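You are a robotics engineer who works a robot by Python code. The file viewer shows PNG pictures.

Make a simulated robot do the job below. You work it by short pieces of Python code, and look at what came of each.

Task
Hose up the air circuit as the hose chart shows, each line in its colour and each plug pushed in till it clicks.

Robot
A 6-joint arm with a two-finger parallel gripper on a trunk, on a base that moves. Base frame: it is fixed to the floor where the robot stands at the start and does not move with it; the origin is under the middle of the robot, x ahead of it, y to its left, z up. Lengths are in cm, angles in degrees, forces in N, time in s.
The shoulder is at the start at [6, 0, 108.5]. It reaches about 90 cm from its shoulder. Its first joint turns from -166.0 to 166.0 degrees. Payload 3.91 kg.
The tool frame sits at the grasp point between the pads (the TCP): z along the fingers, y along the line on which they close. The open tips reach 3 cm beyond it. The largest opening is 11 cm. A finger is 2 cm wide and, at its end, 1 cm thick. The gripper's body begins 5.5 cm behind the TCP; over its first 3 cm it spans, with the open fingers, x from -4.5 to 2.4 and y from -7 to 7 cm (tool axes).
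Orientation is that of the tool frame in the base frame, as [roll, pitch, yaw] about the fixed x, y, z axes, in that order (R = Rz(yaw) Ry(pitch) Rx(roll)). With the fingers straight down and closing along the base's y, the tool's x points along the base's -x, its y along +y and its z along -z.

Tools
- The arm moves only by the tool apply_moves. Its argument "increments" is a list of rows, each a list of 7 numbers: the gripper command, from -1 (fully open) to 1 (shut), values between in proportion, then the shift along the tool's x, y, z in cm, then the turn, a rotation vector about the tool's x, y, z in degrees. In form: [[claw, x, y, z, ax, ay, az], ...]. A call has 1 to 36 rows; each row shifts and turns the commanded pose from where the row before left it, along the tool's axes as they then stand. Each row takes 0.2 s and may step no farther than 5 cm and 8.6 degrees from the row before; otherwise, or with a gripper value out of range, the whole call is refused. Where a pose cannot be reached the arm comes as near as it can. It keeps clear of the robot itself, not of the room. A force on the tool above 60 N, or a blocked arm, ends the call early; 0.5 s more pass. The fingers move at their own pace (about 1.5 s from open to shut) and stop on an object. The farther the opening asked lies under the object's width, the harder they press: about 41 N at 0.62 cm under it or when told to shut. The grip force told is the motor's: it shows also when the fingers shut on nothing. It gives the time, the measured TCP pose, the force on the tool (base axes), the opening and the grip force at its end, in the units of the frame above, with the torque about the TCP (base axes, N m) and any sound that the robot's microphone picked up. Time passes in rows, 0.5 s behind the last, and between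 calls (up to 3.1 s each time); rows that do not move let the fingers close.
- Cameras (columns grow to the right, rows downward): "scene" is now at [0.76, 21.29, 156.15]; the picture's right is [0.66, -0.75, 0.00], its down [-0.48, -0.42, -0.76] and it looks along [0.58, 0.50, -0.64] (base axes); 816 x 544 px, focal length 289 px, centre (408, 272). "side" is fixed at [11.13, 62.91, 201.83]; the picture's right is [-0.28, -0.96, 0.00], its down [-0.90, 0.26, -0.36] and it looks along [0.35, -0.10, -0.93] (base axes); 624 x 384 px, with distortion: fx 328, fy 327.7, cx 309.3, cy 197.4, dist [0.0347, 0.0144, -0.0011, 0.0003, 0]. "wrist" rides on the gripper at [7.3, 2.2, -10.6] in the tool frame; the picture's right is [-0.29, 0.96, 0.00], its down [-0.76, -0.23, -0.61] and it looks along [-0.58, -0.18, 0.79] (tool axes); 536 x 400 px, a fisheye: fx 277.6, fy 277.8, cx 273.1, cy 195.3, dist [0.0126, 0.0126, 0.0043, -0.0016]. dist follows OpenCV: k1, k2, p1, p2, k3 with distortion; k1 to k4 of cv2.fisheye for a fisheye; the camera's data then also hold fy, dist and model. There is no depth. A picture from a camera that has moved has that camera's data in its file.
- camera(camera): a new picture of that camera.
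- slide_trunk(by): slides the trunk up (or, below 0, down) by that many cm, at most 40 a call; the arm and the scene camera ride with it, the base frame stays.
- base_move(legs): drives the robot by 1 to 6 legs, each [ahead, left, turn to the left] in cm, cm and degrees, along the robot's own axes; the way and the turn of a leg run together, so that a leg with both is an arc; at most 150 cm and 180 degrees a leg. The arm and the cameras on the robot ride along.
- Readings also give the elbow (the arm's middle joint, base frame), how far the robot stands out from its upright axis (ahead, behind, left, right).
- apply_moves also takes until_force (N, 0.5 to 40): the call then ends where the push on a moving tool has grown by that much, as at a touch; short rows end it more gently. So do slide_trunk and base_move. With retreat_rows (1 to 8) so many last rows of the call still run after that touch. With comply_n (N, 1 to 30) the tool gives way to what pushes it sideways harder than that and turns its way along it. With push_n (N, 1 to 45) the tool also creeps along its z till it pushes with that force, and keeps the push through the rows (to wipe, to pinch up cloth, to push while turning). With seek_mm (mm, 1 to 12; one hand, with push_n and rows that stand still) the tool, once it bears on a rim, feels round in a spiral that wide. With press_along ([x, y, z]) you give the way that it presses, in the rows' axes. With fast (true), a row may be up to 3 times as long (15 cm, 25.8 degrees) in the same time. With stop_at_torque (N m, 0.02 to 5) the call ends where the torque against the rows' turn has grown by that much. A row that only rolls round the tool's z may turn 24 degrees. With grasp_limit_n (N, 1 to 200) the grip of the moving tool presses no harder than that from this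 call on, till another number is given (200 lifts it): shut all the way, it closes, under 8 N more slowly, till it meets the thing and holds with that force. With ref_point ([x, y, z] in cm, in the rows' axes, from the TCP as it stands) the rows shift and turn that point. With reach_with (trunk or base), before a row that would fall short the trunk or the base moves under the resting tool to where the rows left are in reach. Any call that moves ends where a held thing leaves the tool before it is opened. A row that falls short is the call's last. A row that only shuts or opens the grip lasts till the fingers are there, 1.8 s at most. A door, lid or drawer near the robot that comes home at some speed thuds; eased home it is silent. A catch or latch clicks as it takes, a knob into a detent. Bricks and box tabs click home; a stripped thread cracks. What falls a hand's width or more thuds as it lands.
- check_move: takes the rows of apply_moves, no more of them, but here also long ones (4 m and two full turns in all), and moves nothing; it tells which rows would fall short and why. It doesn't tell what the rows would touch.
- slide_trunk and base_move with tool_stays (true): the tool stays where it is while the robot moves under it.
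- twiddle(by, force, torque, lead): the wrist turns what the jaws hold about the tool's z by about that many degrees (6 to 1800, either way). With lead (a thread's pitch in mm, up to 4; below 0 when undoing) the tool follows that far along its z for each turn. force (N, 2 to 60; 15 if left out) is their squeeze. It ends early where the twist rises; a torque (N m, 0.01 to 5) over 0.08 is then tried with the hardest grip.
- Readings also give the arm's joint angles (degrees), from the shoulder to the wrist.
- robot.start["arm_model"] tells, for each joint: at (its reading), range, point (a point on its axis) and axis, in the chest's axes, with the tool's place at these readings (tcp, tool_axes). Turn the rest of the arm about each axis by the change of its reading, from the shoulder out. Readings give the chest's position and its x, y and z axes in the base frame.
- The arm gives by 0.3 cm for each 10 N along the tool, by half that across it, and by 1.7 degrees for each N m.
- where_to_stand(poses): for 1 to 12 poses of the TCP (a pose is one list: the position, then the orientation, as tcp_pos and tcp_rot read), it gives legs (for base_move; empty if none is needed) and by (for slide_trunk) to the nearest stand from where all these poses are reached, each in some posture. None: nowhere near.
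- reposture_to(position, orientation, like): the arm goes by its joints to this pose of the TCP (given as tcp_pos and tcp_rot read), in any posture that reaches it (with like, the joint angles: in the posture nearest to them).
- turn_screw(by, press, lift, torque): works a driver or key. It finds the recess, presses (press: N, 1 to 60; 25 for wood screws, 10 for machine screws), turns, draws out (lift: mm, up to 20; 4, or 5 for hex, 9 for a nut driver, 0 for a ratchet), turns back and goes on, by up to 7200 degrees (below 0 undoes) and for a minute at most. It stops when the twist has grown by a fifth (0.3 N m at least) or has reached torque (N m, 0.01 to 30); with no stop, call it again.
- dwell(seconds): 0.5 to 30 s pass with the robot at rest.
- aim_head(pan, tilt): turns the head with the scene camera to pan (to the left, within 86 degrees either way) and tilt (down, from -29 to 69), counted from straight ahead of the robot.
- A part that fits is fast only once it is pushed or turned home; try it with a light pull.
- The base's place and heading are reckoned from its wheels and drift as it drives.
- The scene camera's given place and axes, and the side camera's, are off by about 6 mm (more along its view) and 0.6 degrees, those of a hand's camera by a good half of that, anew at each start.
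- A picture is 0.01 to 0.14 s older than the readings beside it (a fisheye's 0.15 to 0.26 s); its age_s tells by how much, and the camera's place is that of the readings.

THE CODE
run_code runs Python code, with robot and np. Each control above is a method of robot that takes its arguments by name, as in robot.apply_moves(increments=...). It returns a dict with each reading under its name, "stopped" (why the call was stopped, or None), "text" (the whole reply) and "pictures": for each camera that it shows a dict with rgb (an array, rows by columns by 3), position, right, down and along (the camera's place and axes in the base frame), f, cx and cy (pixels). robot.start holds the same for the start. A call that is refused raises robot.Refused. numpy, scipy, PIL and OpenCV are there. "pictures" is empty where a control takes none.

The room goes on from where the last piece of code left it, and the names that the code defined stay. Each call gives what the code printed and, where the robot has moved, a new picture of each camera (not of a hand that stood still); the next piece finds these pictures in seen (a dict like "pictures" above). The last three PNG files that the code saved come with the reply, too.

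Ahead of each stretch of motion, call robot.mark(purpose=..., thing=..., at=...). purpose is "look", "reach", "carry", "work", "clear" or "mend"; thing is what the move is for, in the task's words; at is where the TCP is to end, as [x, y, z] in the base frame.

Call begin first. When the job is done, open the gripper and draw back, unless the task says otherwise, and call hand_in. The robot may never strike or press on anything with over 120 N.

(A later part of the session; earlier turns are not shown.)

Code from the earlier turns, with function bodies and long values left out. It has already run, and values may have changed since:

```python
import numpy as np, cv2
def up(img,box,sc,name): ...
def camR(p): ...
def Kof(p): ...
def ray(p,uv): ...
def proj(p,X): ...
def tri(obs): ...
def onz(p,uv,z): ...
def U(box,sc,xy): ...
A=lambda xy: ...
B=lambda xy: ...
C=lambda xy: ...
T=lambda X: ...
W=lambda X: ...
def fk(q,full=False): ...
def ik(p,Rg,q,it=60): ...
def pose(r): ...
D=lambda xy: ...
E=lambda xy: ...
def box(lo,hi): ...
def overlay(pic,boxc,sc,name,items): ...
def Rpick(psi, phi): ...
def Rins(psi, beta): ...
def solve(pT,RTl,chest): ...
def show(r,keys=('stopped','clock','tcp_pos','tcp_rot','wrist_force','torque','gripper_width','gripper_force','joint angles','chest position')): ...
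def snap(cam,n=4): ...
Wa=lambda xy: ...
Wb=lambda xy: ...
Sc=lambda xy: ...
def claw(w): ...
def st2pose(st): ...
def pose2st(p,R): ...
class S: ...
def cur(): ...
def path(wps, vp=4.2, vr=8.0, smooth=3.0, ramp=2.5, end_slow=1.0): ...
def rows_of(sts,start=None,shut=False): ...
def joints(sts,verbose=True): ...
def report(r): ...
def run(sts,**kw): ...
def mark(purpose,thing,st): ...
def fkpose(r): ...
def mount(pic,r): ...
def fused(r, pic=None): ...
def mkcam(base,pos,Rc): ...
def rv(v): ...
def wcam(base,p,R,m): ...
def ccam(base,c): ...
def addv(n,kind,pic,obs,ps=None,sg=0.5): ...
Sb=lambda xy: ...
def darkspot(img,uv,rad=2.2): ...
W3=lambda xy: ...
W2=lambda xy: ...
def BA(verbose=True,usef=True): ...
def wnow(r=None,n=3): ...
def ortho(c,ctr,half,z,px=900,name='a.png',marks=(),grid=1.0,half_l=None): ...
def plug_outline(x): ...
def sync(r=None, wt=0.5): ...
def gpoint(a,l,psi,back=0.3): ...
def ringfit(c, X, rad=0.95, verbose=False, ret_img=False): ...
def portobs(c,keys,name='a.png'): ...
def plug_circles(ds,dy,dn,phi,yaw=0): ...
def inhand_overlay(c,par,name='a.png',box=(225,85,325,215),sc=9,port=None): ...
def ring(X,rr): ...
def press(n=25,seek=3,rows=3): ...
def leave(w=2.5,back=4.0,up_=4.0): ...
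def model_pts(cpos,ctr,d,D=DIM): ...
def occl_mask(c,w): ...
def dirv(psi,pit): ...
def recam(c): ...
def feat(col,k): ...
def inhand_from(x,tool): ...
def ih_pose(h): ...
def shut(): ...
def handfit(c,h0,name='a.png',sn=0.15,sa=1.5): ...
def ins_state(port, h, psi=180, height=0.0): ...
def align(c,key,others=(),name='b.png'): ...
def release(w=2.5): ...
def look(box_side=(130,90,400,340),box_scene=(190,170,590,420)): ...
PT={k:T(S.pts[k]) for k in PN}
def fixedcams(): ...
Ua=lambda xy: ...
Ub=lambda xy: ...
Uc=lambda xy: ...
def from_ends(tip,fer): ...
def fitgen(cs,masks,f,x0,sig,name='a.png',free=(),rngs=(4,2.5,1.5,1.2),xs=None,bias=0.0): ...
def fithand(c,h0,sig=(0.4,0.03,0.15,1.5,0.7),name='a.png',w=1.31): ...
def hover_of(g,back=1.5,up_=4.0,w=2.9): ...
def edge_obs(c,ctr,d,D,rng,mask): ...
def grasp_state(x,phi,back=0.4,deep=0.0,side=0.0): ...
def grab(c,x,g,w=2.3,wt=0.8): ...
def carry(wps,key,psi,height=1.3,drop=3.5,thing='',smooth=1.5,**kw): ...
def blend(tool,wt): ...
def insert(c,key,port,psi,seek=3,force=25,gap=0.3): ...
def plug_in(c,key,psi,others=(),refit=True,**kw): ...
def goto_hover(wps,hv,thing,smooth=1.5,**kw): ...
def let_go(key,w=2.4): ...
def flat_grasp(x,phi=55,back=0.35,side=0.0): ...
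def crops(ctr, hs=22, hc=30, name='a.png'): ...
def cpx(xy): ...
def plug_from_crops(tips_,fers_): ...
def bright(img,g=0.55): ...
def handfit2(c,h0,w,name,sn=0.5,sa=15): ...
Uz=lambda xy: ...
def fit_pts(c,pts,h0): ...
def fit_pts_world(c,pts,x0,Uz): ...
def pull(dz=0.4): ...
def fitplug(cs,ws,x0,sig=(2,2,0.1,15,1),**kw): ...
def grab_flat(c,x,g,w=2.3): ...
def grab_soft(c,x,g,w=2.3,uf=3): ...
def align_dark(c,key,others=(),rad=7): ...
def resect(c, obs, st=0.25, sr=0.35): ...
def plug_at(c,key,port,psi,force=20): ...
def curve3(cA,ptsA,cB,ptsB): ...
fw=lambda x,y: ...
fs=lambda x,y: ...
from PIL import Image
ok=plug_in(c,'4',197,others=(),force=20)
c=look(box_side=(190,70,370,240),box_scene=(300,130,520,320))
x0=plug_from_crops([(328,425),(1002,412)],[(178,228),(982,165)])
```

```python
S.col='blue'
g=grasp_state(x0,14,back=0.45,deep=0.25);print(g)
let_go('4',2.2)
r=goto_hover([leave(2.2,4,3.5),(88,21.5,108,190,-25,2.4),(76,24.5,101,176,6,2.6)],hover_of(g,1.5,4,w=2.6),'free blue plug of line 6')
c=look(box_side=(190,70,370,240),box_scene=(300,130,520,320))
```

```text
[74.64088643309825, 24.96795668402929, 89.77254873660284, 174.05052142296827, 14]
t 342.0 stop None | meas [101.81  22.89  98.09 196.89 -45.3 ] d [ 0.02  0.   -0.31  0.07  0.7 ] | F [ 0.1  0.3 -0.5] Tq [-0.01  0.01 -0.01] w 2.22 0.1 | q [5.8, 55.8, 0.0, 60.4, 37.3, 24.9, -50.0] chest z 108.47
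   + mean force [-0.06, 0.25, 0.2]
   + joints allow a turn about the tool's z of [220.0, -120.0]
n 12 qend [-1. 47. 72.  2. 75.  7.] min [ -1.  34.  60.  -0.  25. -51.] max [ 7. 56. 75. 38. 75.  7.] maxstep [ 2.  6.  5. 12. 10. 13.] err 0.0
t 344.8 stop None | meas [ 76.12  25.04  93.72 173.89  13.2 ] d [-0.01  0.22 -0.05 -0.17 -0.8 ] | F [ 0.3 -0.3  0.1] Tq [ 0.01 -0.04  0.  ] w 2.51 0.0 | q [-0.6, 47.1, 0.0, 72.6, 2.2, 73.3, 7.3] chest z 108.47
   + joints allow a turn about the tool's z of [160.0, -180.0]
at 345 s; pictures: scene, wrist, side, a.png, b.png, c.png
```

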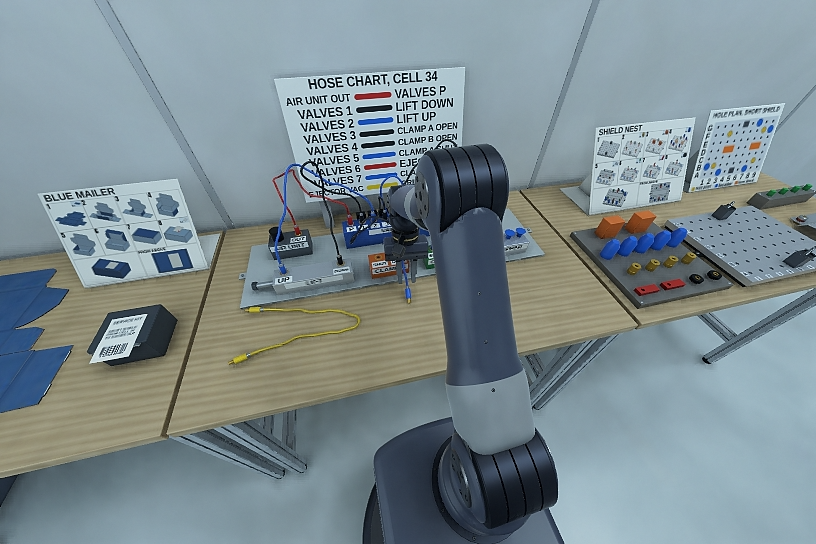

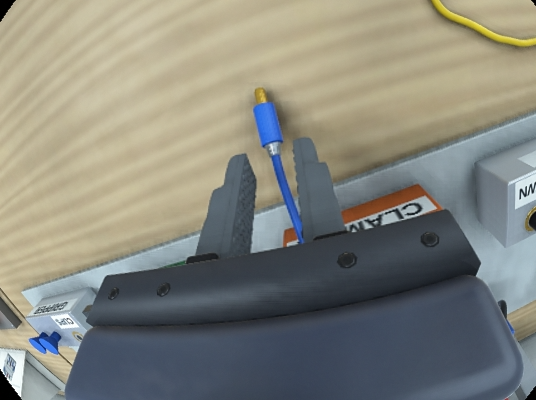

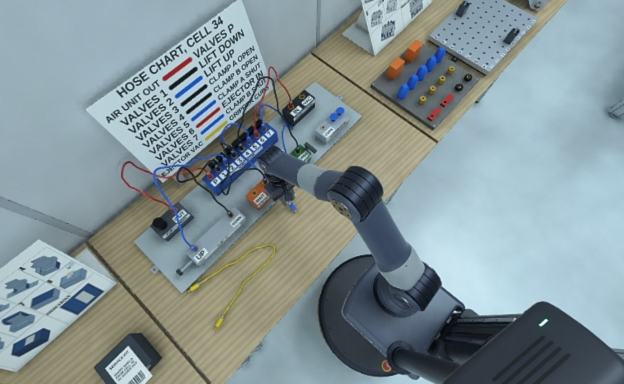

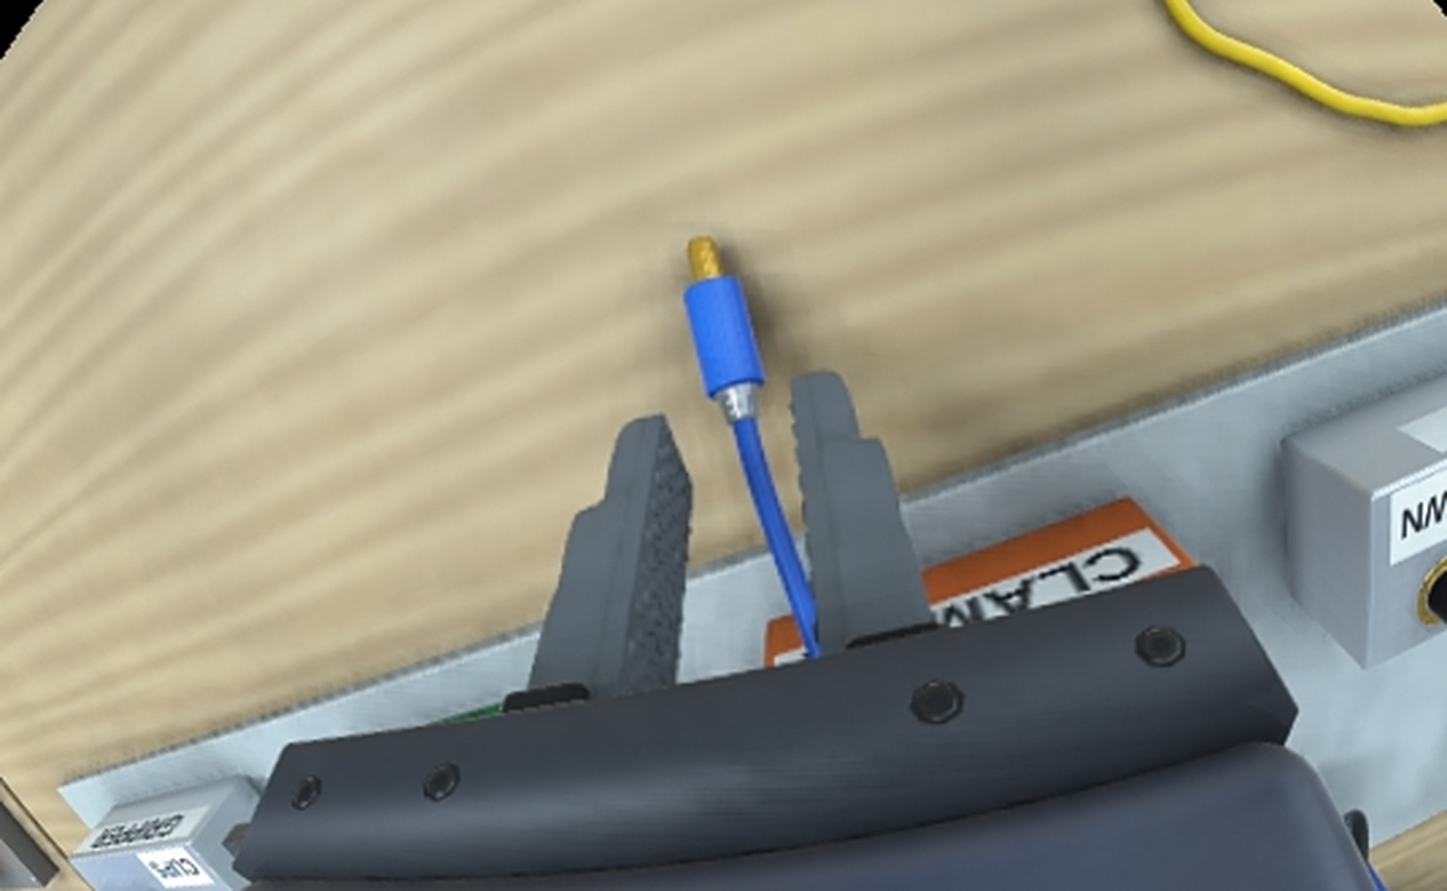

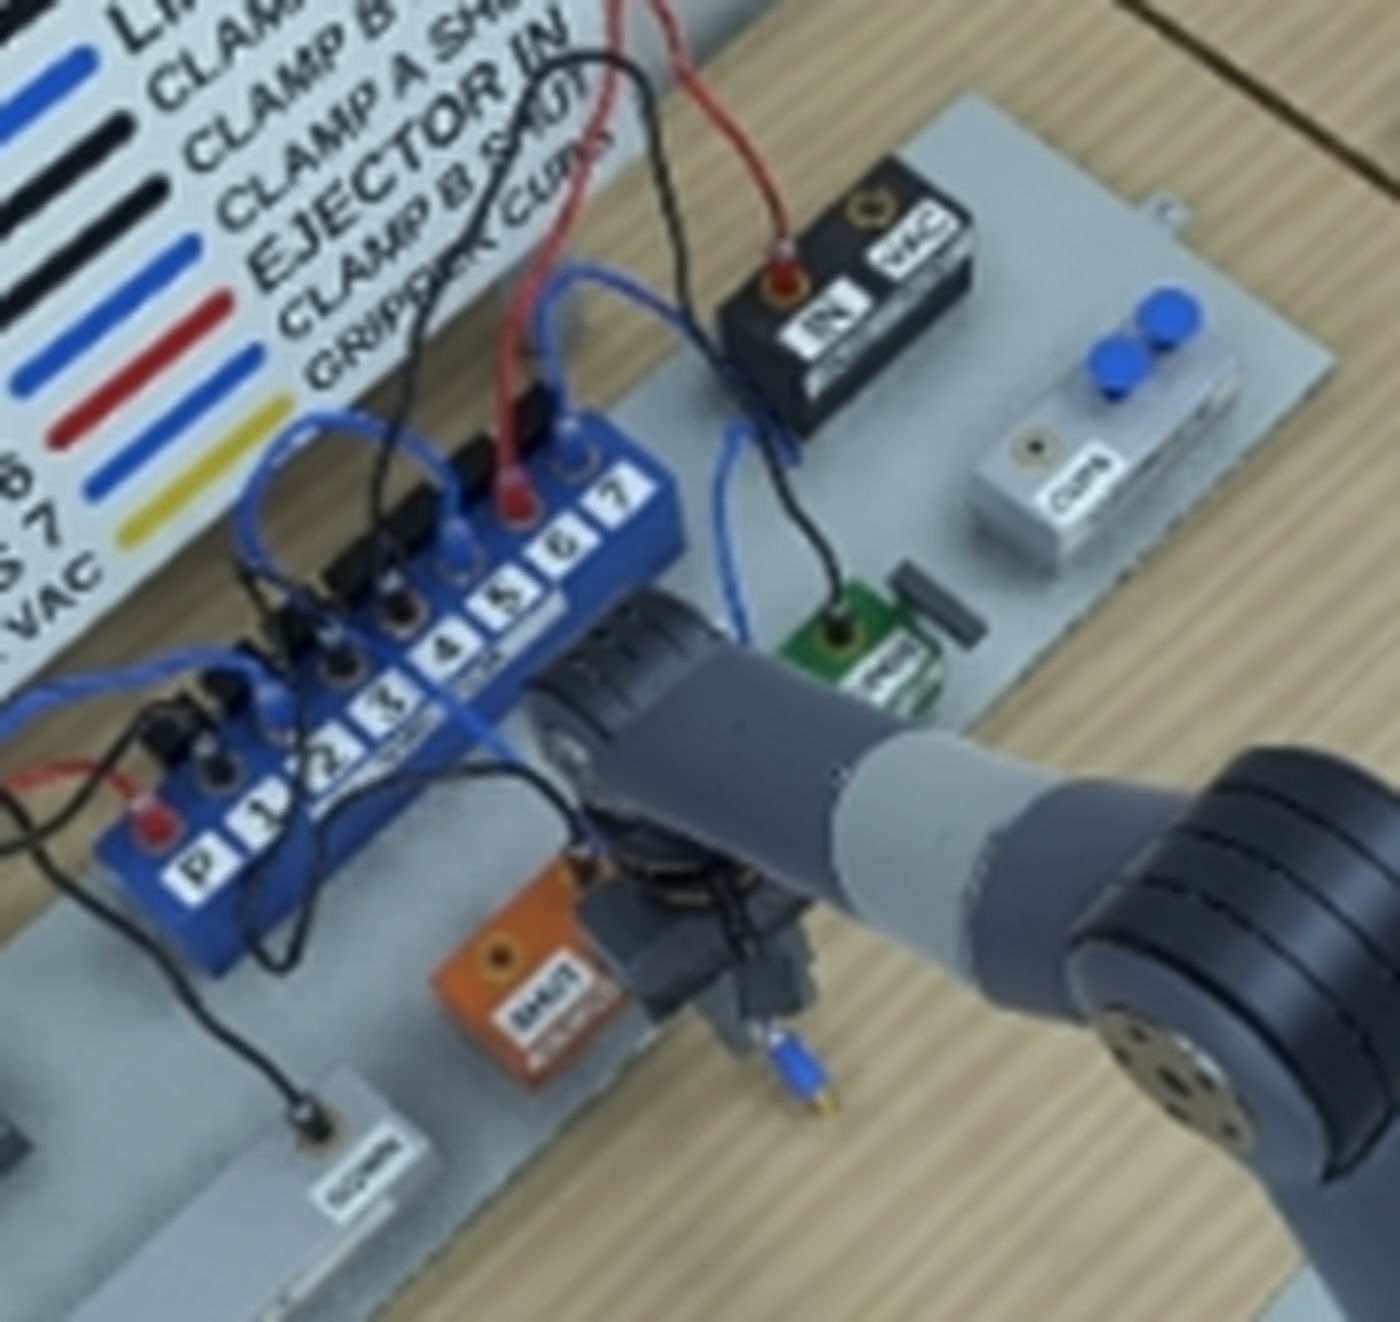

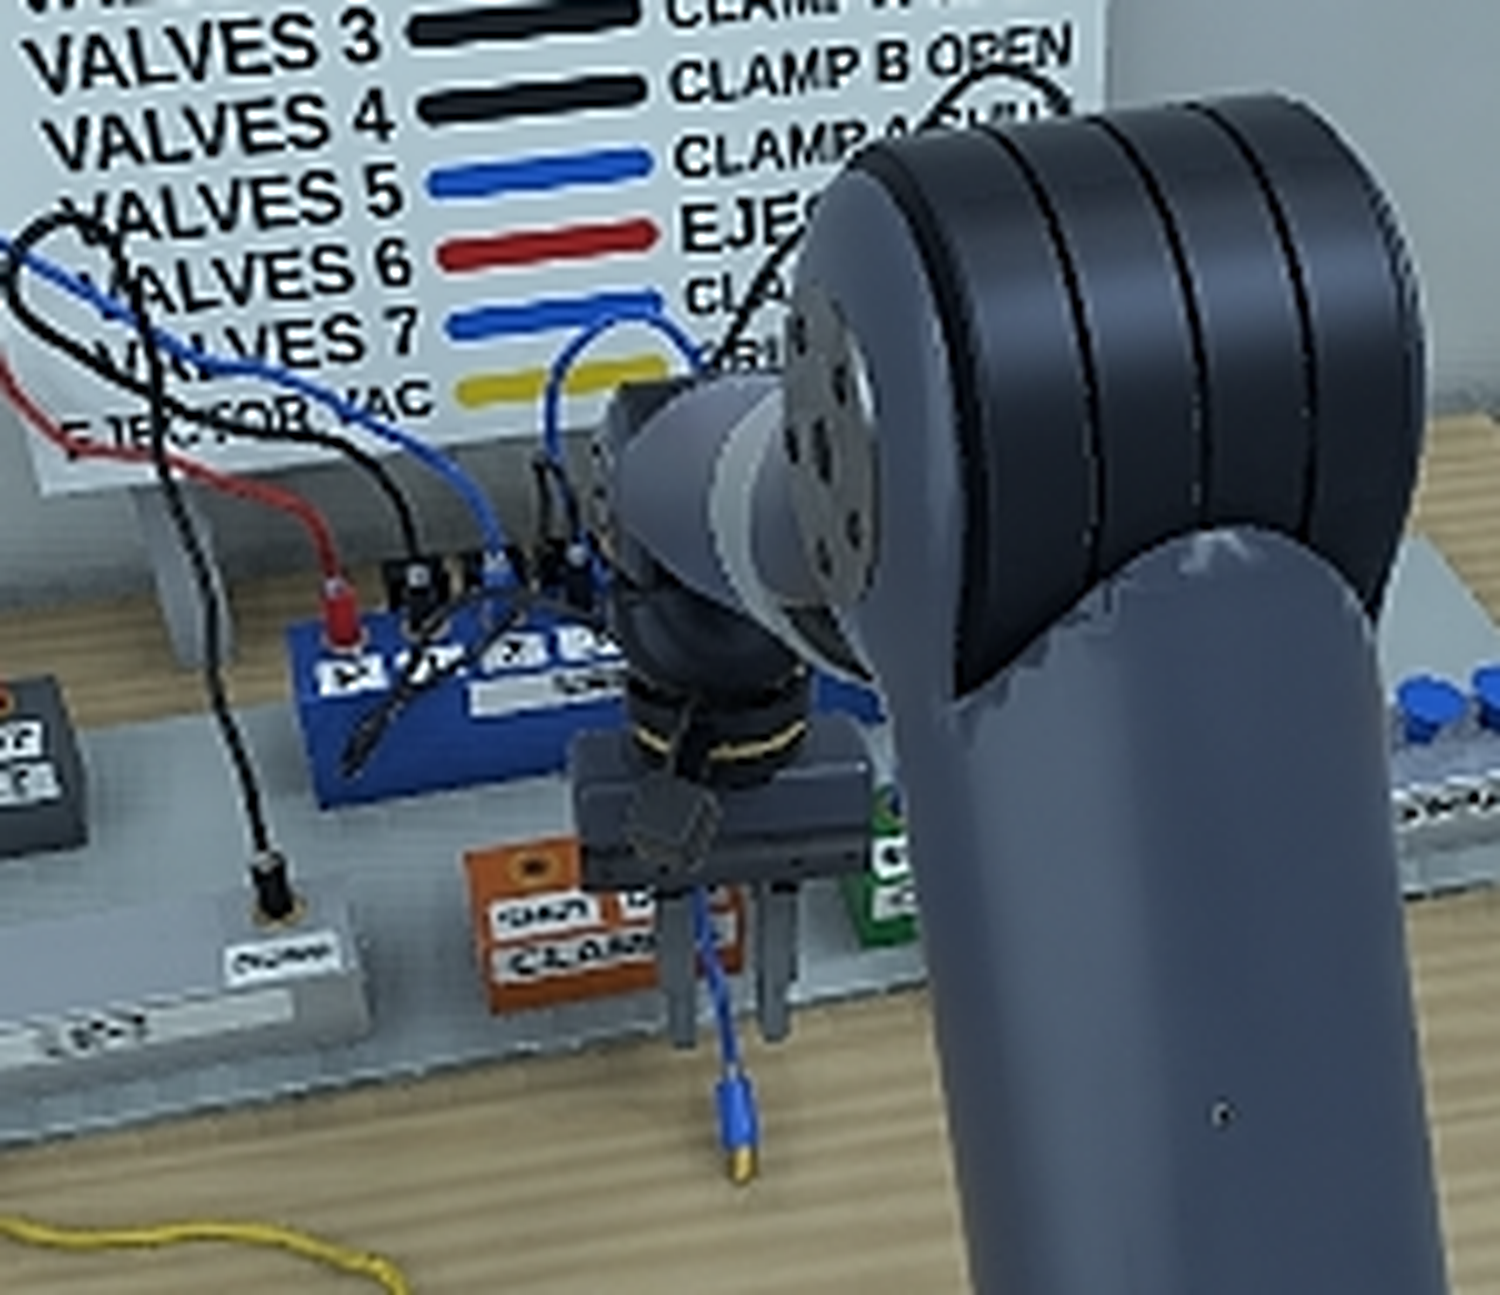

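```python
c=wnow()
x=fitplug([c],[2.55],[74.13,25.02,89.74,174,-32],(1,1,0.1,10,5),name='a.png');print(x, 88.4+2.53*np.sin(np.radians(-x[4])))
```

```text
fit [ 74.182  24.968  89.9   174.809 -28.23    0.   ] +- [0.012 0.015 0.091 0.4   0.794 0.001] pts [62]
[ 74.18224742  24.96768802  89.89960323 174.80906089 -28.23016932] 89.59672732561906
at 345 s; pictures: a.png
```

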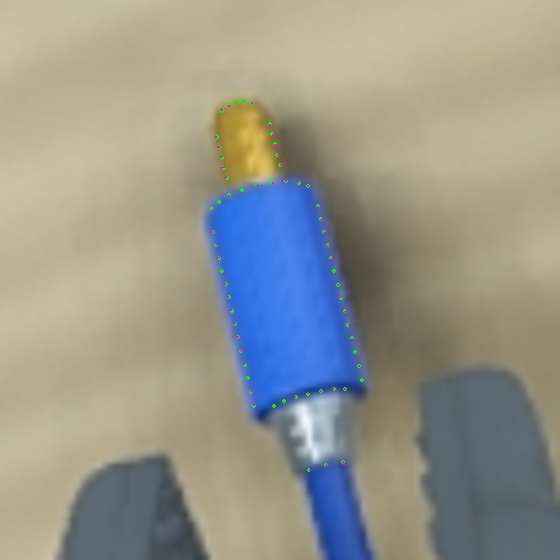

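```python
x=fitplug([c],[2.55],[74.13,25.02,89.68,174,-29],(1,1,0.05,10,5),name=None);print(x)
g=grasp_state(x,16,back=0.45,deep=0.25);print(g)
mark('reach','free blue plug of line 6',g)
r=grab_soft(c,x,g,w=2.3)
```

```text
fit [ 74.197  24.942  89.73  174.596 -27.096   0.   ] +- [0.01  0.011 0.05  0.427 0.703 0.001] pts [62]
[ 74.1973725   24.94181357  89.72964349 174.59551758 -27.0962669 ]
[74.70956627461214, 24.89335657649313, 89.71205197268358, 174.59551758196983, 16]
t 346.0 stop None | meas [ 74.87  24.83  90.43 174.83  15.9 ] d [ 0.16 -0.07 -0.08  0.24 -0.1 ] | F [ 0.  -0.4  1.2] Tq [ 0.01  0.01 -0.02] w 2.28 0.1 | q [-0.4, 50.1, 0.0, 74.1, 2.1, 71.7, 6.2] chest z 108.47
   + joints allow a turn about the tool's z of [160.0, -170.0]
t 347.1 stop None | meas [ 74.86  24.94  89.78 174.83  15.9 ] d [ 0.15  0.05  0.07  0.24 -0.1 ] | F [ 0.5 -0.5  0.8] Tq [-0.01  0.02  0.  ] w 2.28 0.1 | q [-0.5, 50.9, 0.0, 74.4, 2.2, 70.6, 6.2] chest z 108.47
   + joints allow a turn about the tool's z of [160.0, -170.0]
t 347.7 stop None | meas [ 74.76  24.82  89.6  174.73  16.2 ] d [-0.1  -0.12 -0.19 -0.1   0.3 ] | F [-0.9 -0.4  0.1] Tq [-0.01 -0.    0.  ] w 1.34 41.2 | q [-0.5, 50.9, 0.0, 74.4, 2.1, 70.6, 6.2] chest z 108.47
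   + mean force [0.12, -0.28, 0.31]
   + joints allow a turn about the tool's z of [160.0, -170.0]
h geom [ 0.52  0.    0.31 43.3   0.  ]
at 348 s; pictures: scene, wrist, side
```

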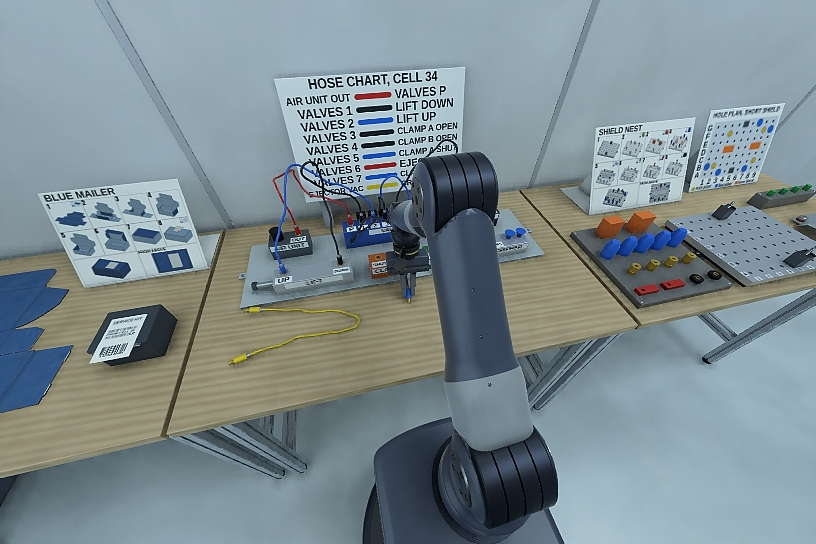

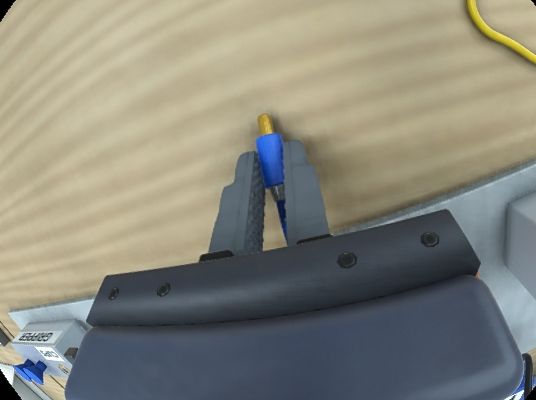

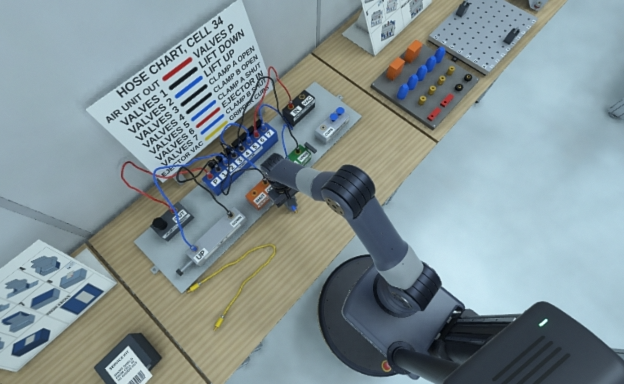

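```python
c=wnow();S.h=handfit(c,S.h,name='a.png');print(S.h,S.last['gripper_width'])
wps=[(74.5,25.5,97,172,6),(80,30.5,108,156,-33)]
hv=ins_state(PT['AS'],S.h,152,1.3);print(hv)
sts=path([list(w)+[0] for w in wps]+[[hv[0],hv[1],hv[2]+3.5,hv[3],hv[4],0],hv+[0]],smooth=1.5);joints(sts);
```

```text
fit [ 0.469 -0.03   0.323 43.641  0.084  0.091] +- [0.026 0.012 0.073 0.709 0.205 0.089] pts [42]
[ 0.46944242 -0.03032024  0.32335133 43.64091384  0.08370563] 1.34
[np.float64(86.81294336740302), np.float64(31.203613602985417), np.float64(98.36864600335264), 152, np.float64(-46.3590861566446)]
n 12 qend [-20.  42.  87. -67.  37. 101.] min [-20.  25.  74. -67.  37.   6.] max [ -0.  51.  89.   2.  71. 101.] maxstep [ 3.  7.  4. 14.  5. 15.] err 0.01
at 348 s; pictures: a.png
```

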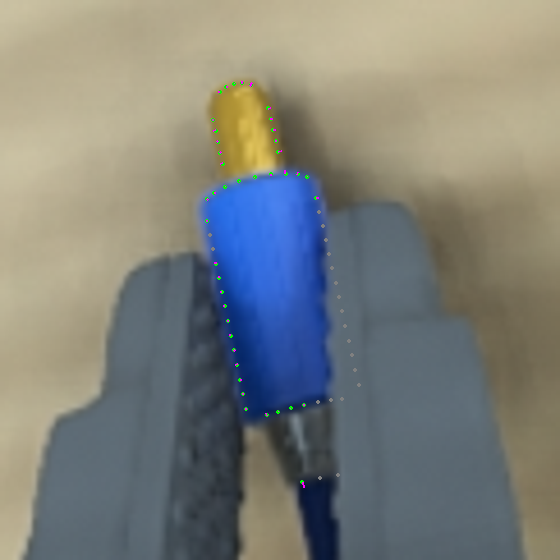

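```python
r=carry([(74.5,25.5,97,172,6),(80,30.5,108,156,-33)],'AS',152,drop=3.5,thing='blue plug of line 6')
c=look(box_side=(180,70,370,240),box_scene=(290,130,520,320))
```

```text
n 12 qend [-20.  42.  87. -67.  37. 101.] min [-20.  25.  74. -67.  37.   6.] max [ -0.  51.  89.   2.  71. 101.] maxstep [ 3.  7.  4. 14.  5. 15.] err 0.01
t 350.5 stop None | meas [ 86.72  31.13  98.31 152.15 -46.3 ] d [-0.09 -0.07 -0.06  0.15  0.06] | F [-0.   0.4 -0.3] Tq [-0.02  0.01 -0.01] w 1.34 40.5 | q [-19.5, 42.2, 0.0, 87.3, -67.3, 36.3, 101.1] chest z 108.47
   + joints allow a turn about the tool's z of [70.0, -270.0]
at 351 s; pictures: scene, wrist, side, a.png, b.png, c.png
```

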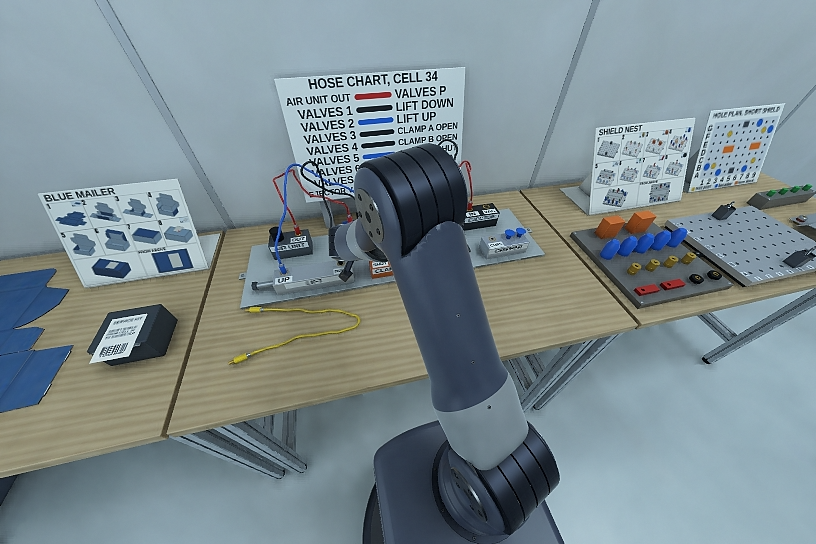

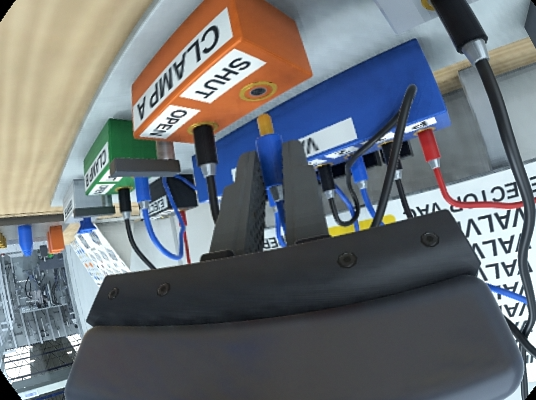

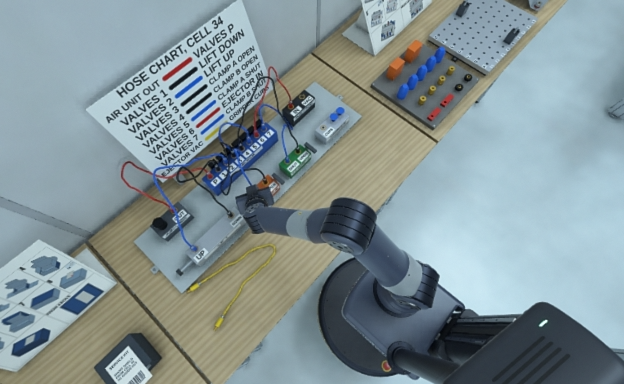

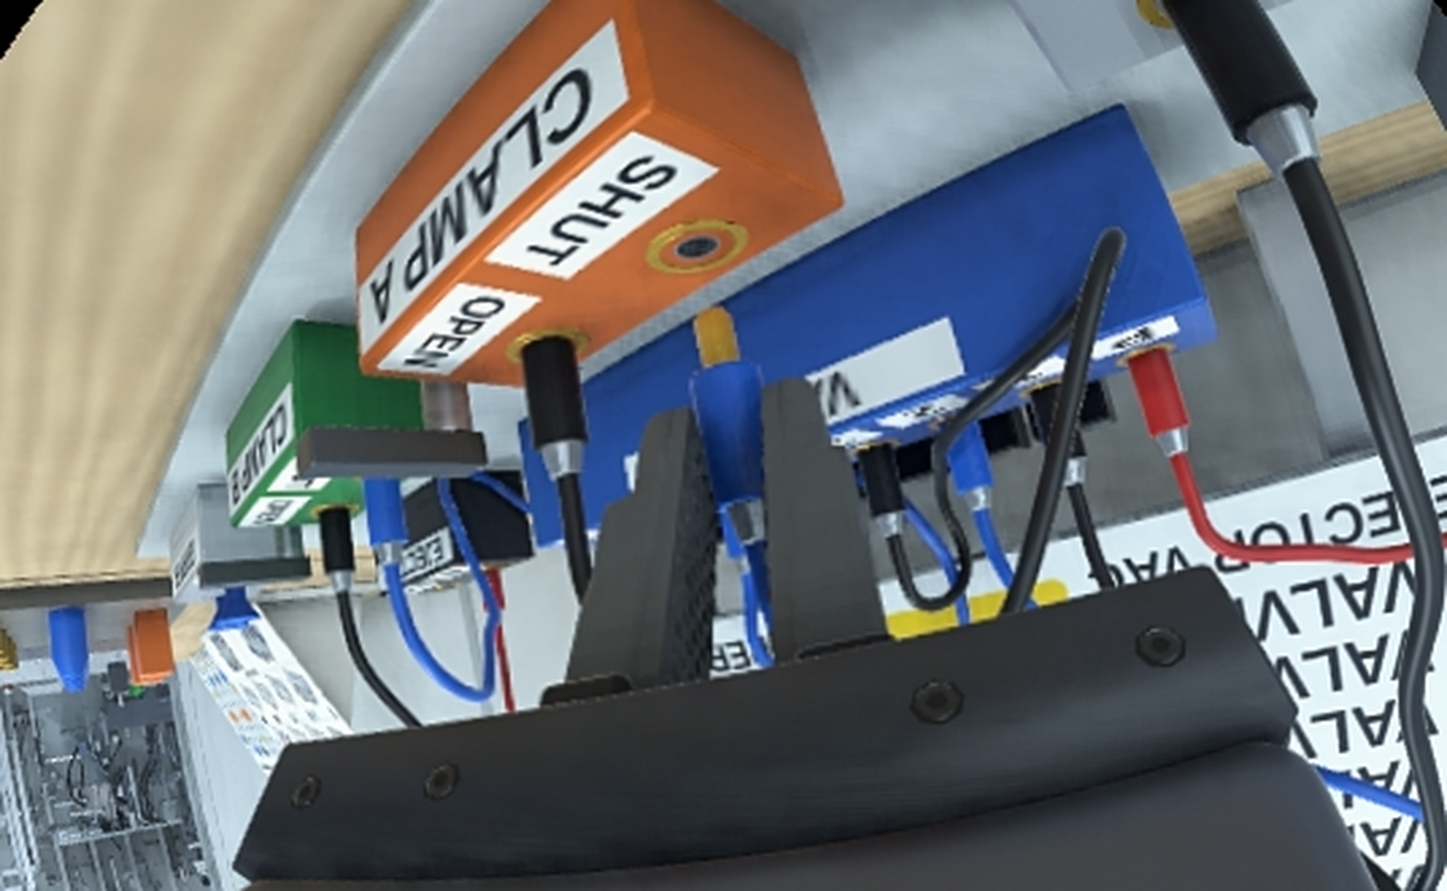

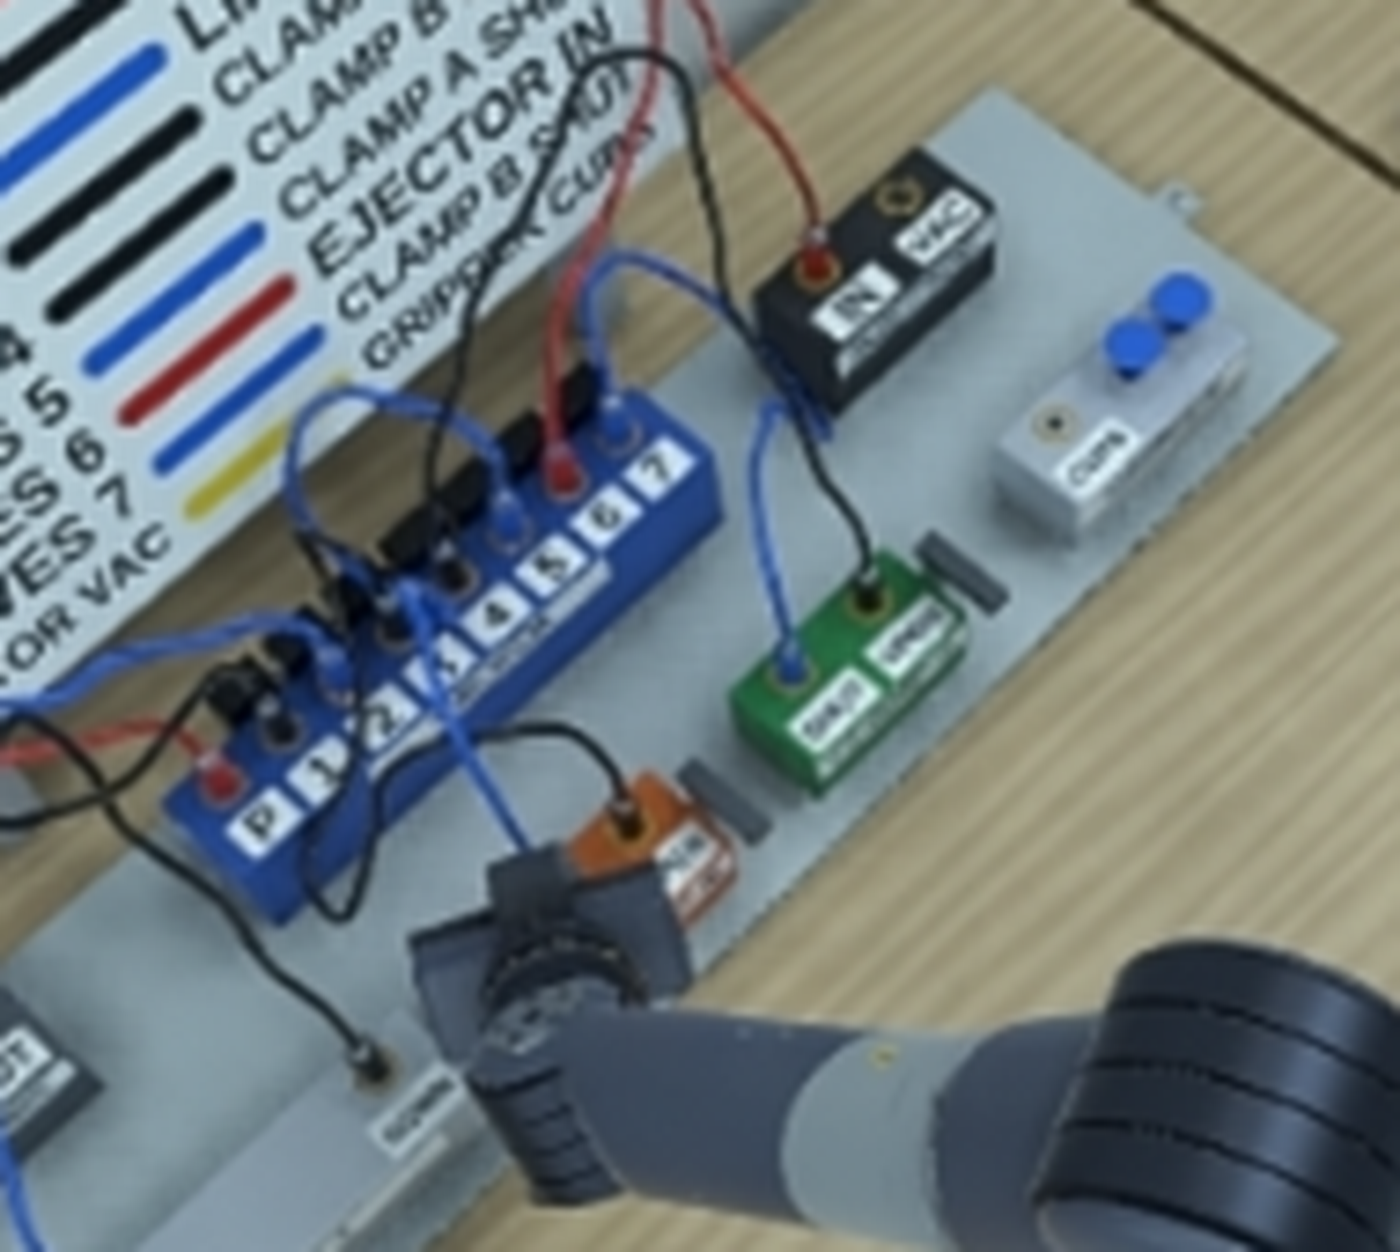

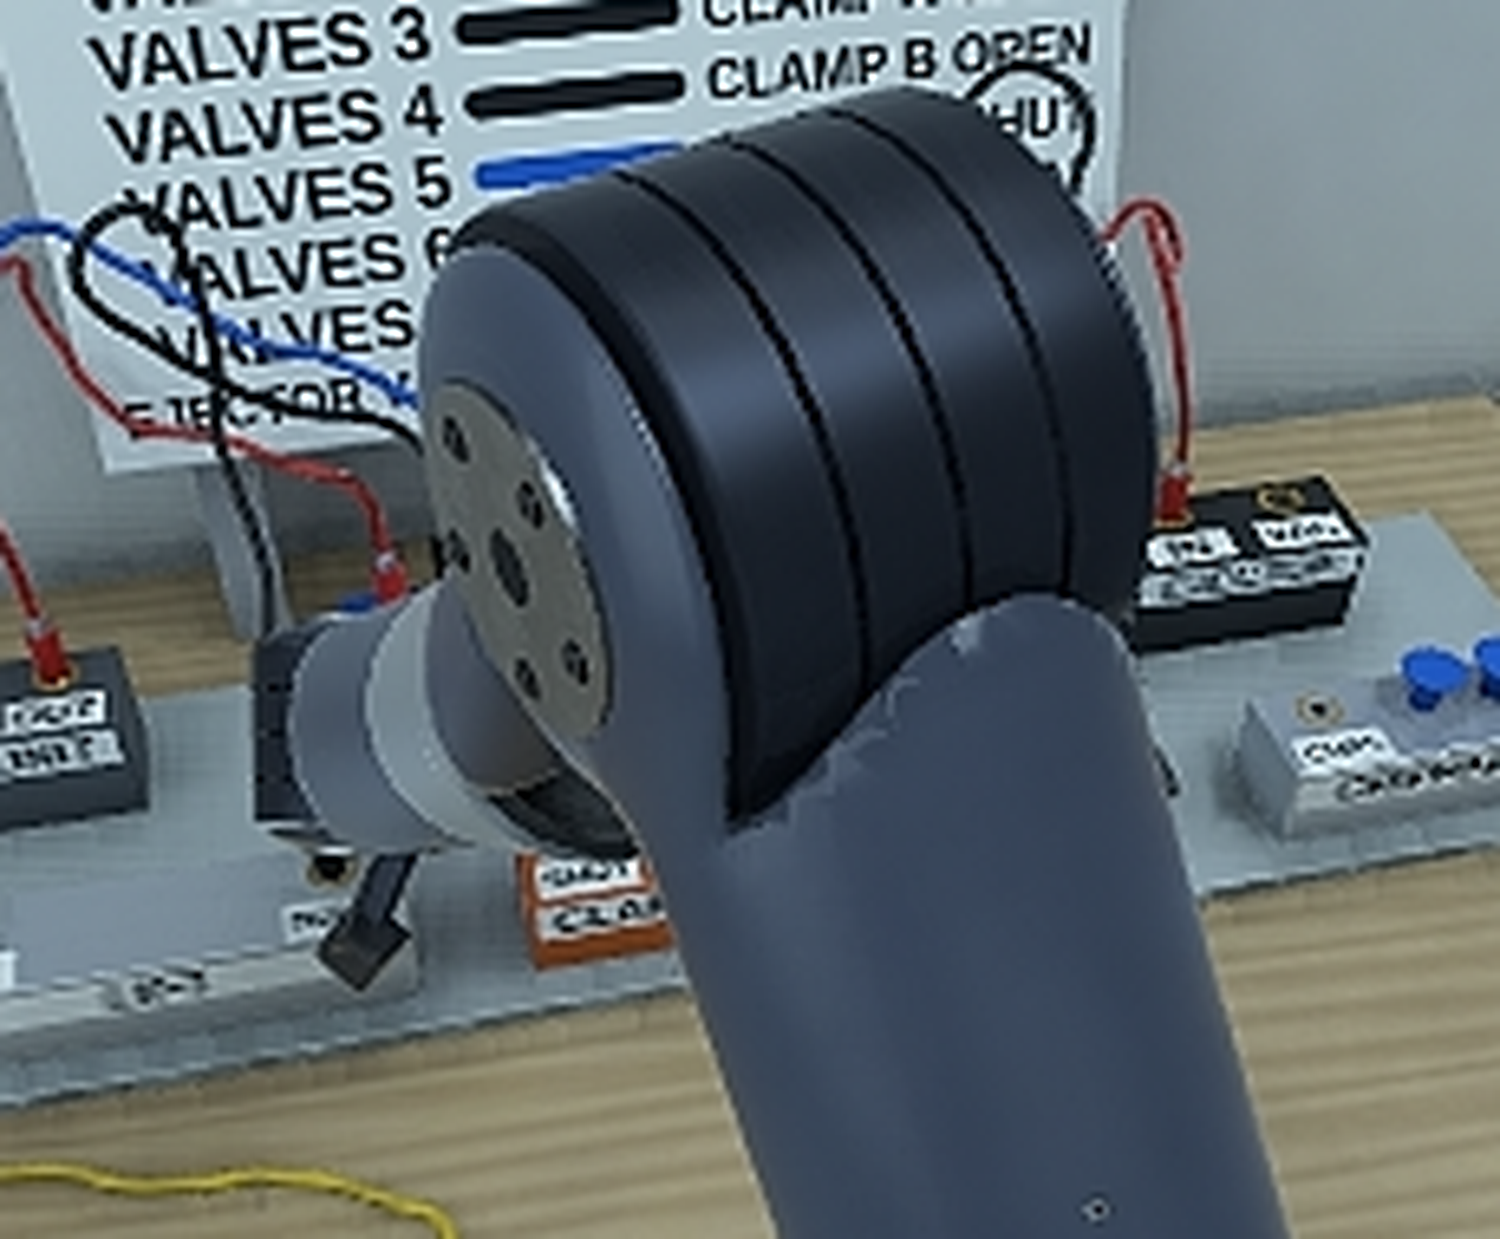

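```python
c=wnow()
S.h=handfit(c,S.h,name='b.png',sn=0.06,sa=0.6)
for k in ['AS','AO','BO','P','1','3','DOWN']:print(k,proj(c,S.pts[k][None]).round(1))
# ellipse of the grey collar
import cv2
img=c['rgb'].astype(float);sub=img[80:104,244:274]
gm=np.clip(1-(sub[...,0]-sub[...,2])/110,0,1)
ys,xs=np.mgrid[80:104,244:274];m=(np.hypot((xs-258.3)/12,(ys-91)/8)<1)
wt=np.clip(gm-0.3,0,None)*m;uv=np.array([(wt*xs).sum(),(wt*ys).sum()])/wt.sum();print('collar',uv)
print('dark',darkspot(c['rgb'],uv,5))
up(c['rgb'],(180,60,320,160),9,'a.png')
print(cur(),ins_state(PT['AS'],S.h,152,1.3), st2pose(cur())[0], c['tool'][0])
```

```text
fit [ 0.443 -0.025  0.326 43.417  0.155  0.073] +- [0.02  0.011 0.049 0.508 0.243 0.096] pts [38]
AS [[260.  96.]]
AO [[204.4 132.4]]
BO [[124.7 191.6]]
P [[425.  134.1]]
1 [[388.9 146.4]]
3 [[324.4 168.5]]
DOWN [[446.1   0.5]]
collar [257.72994792  91.18059896]
dark [257.92466857  91.1567394 ]
[ 86.81294337  31.2036136   98.368646   152.         -46.35908616] [np.float64(86.81095267475419), np.float64(31.194738299640125), np.float64(98.34250025898423), 152, np.float64(-46.582887935499954)] [55.57026617 71.80161524 99.69596364] [55.53653477 71.70608988 99.60803425]
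at 351 s; pictures: b.png, a.png
```

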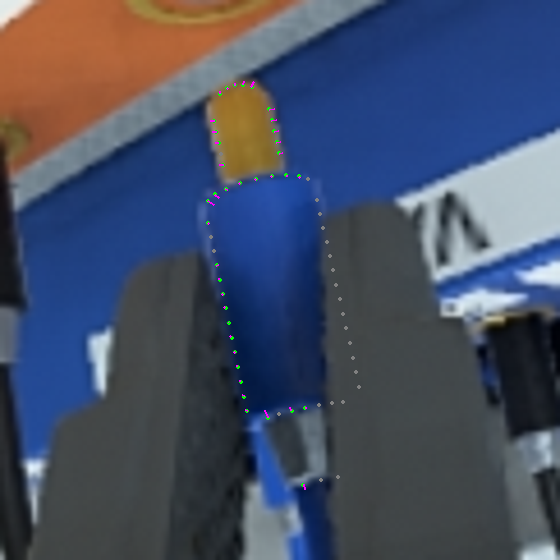

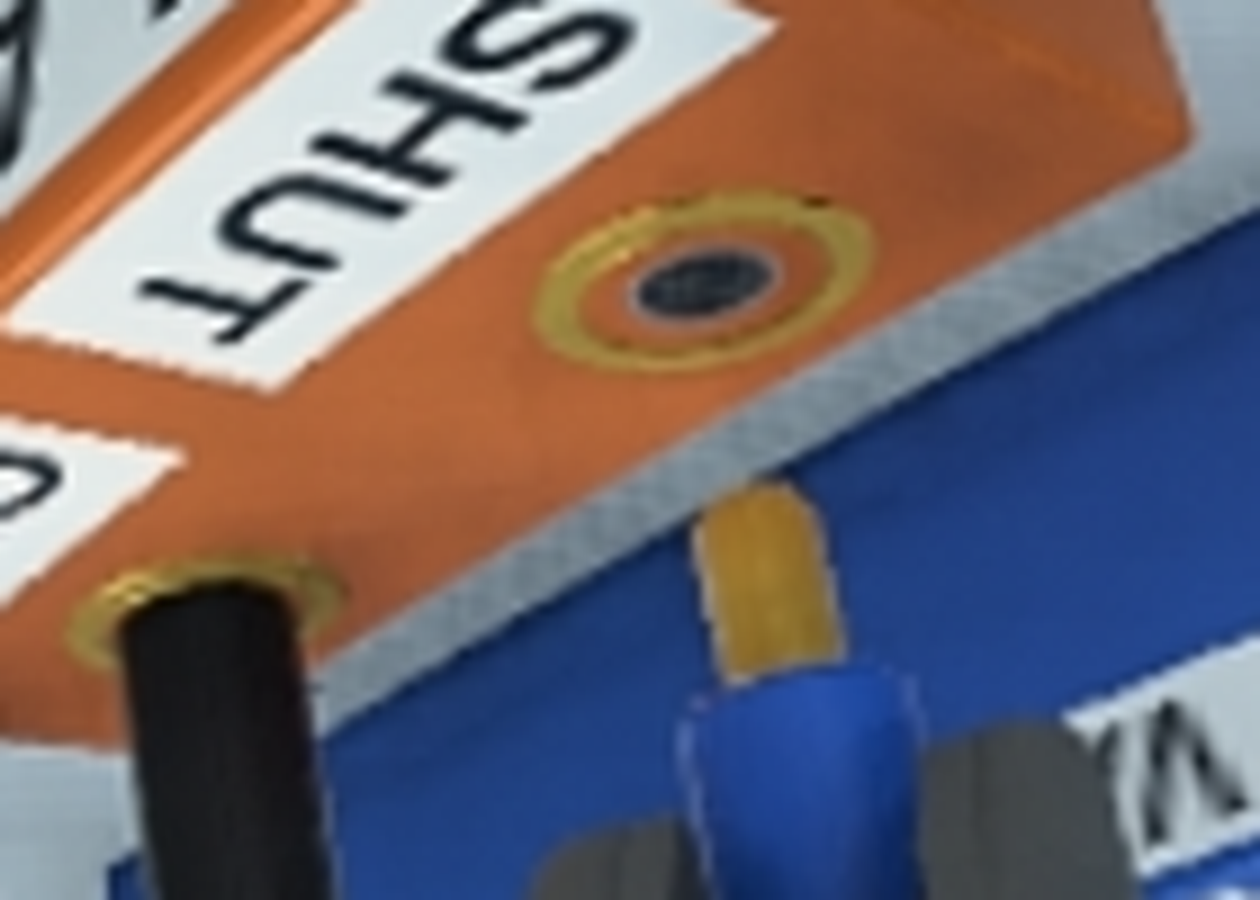

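```python
ims=[]
S.kk=['AO','BO','P','3','1','DOWN']
org={}
for k in S.kk:
    m=proj(c,S.pts[k][None])[0].round().astype(int);m[1]=max(m[1]-3,20);org[k]=m-20
    im=np.array(Image.fromarray(c['rgb']).crop((m[0]-20,m[1]-20,m[0]+20,m[1]+20)).resize((480,480),Image.LANCZOS));ims.append(im)
Image.fromarray(np.vstack([np.hstack(ims[:3]),np.hstack(ims[3:])])).save('a.png');print(org)
```

```text
{'AO': array([184, 109]), 'BO': array([105, 169]), 'P': array([405, 111]), '3': array([304, 145]), '1': array([369, 123]), 'DOWN': array([426,   0])}
at 351 s; pictures: a.png
```

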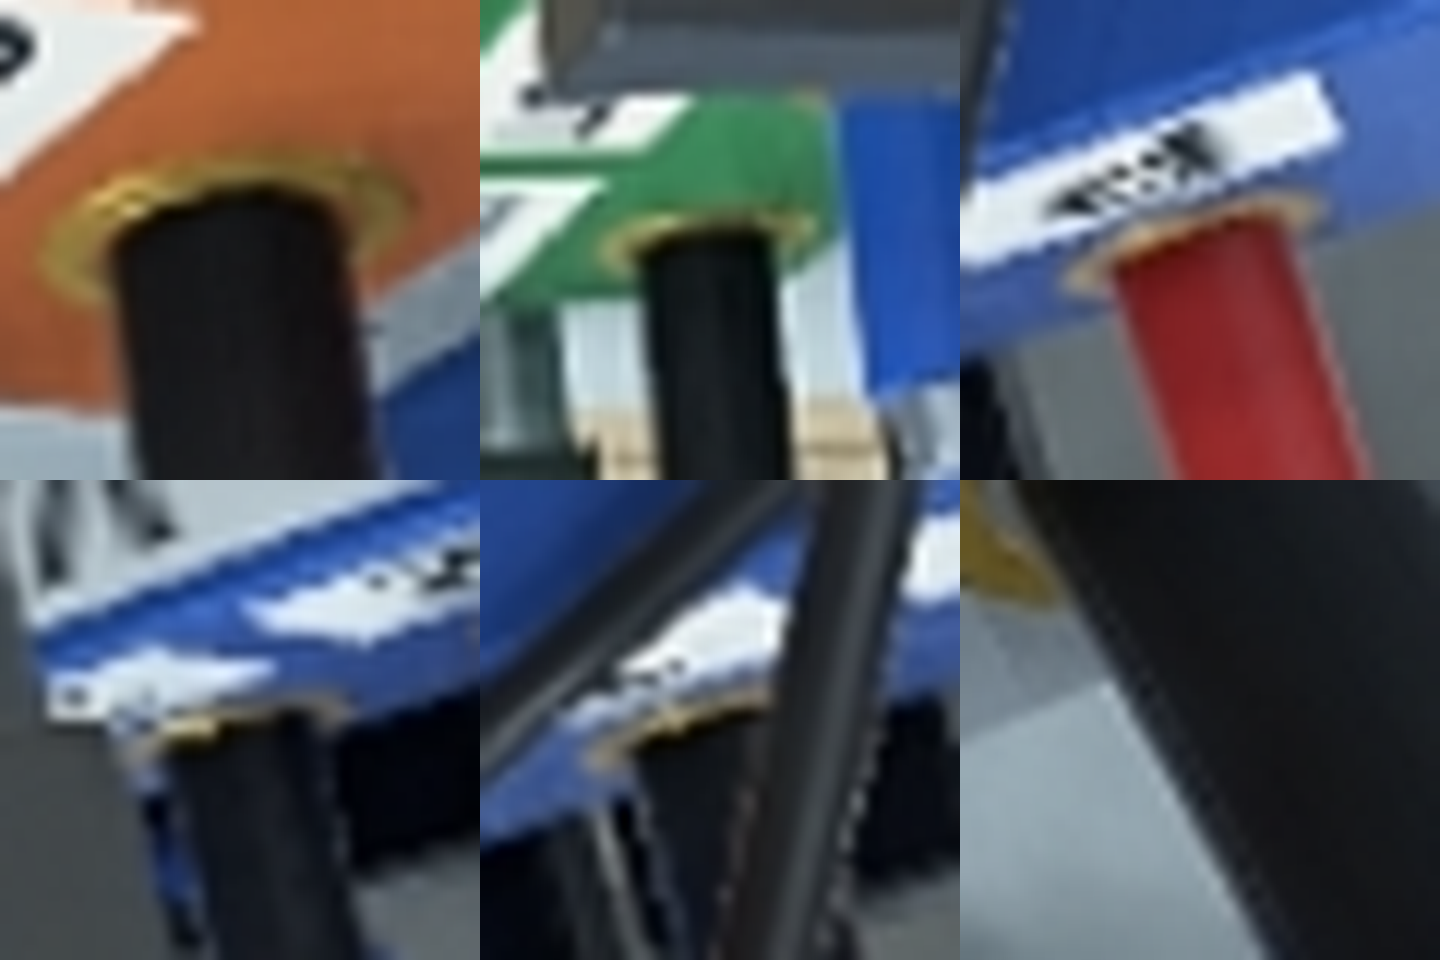

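```python
def cc(k,u,v):return org[k]+np.array([u,v])/12-0.5
obs={'AS':((257.9,91.15),0.3),'AO':(cc('AO',228,232),0.5),'BO':(cc('BO',230,240),0.5),'P':(cc('P',236,243),0.5),'3':(cc('3',238,255),0.7)}
F=resect(c,obs,0.25,0.4);port=F('AS');print(port-np.array(PT['AS']))
```

```text
d [-0.12  0.   -0.3 ] [0.18 0.05 0.04] sd [0.05 0.02 0.04 0.13 0.21 0.12]
{'AS': [-0.0, -0.1], 'AO': [0.1, 0.2], 'BO': [-0.1, 0.1], 'P': [-0.0, 0.1], '3': [0.1, -0.3]}
[-0.12269712  0.01966156 -0.30247197]
at 351 s; pictures: none, as the robot has not moved
```

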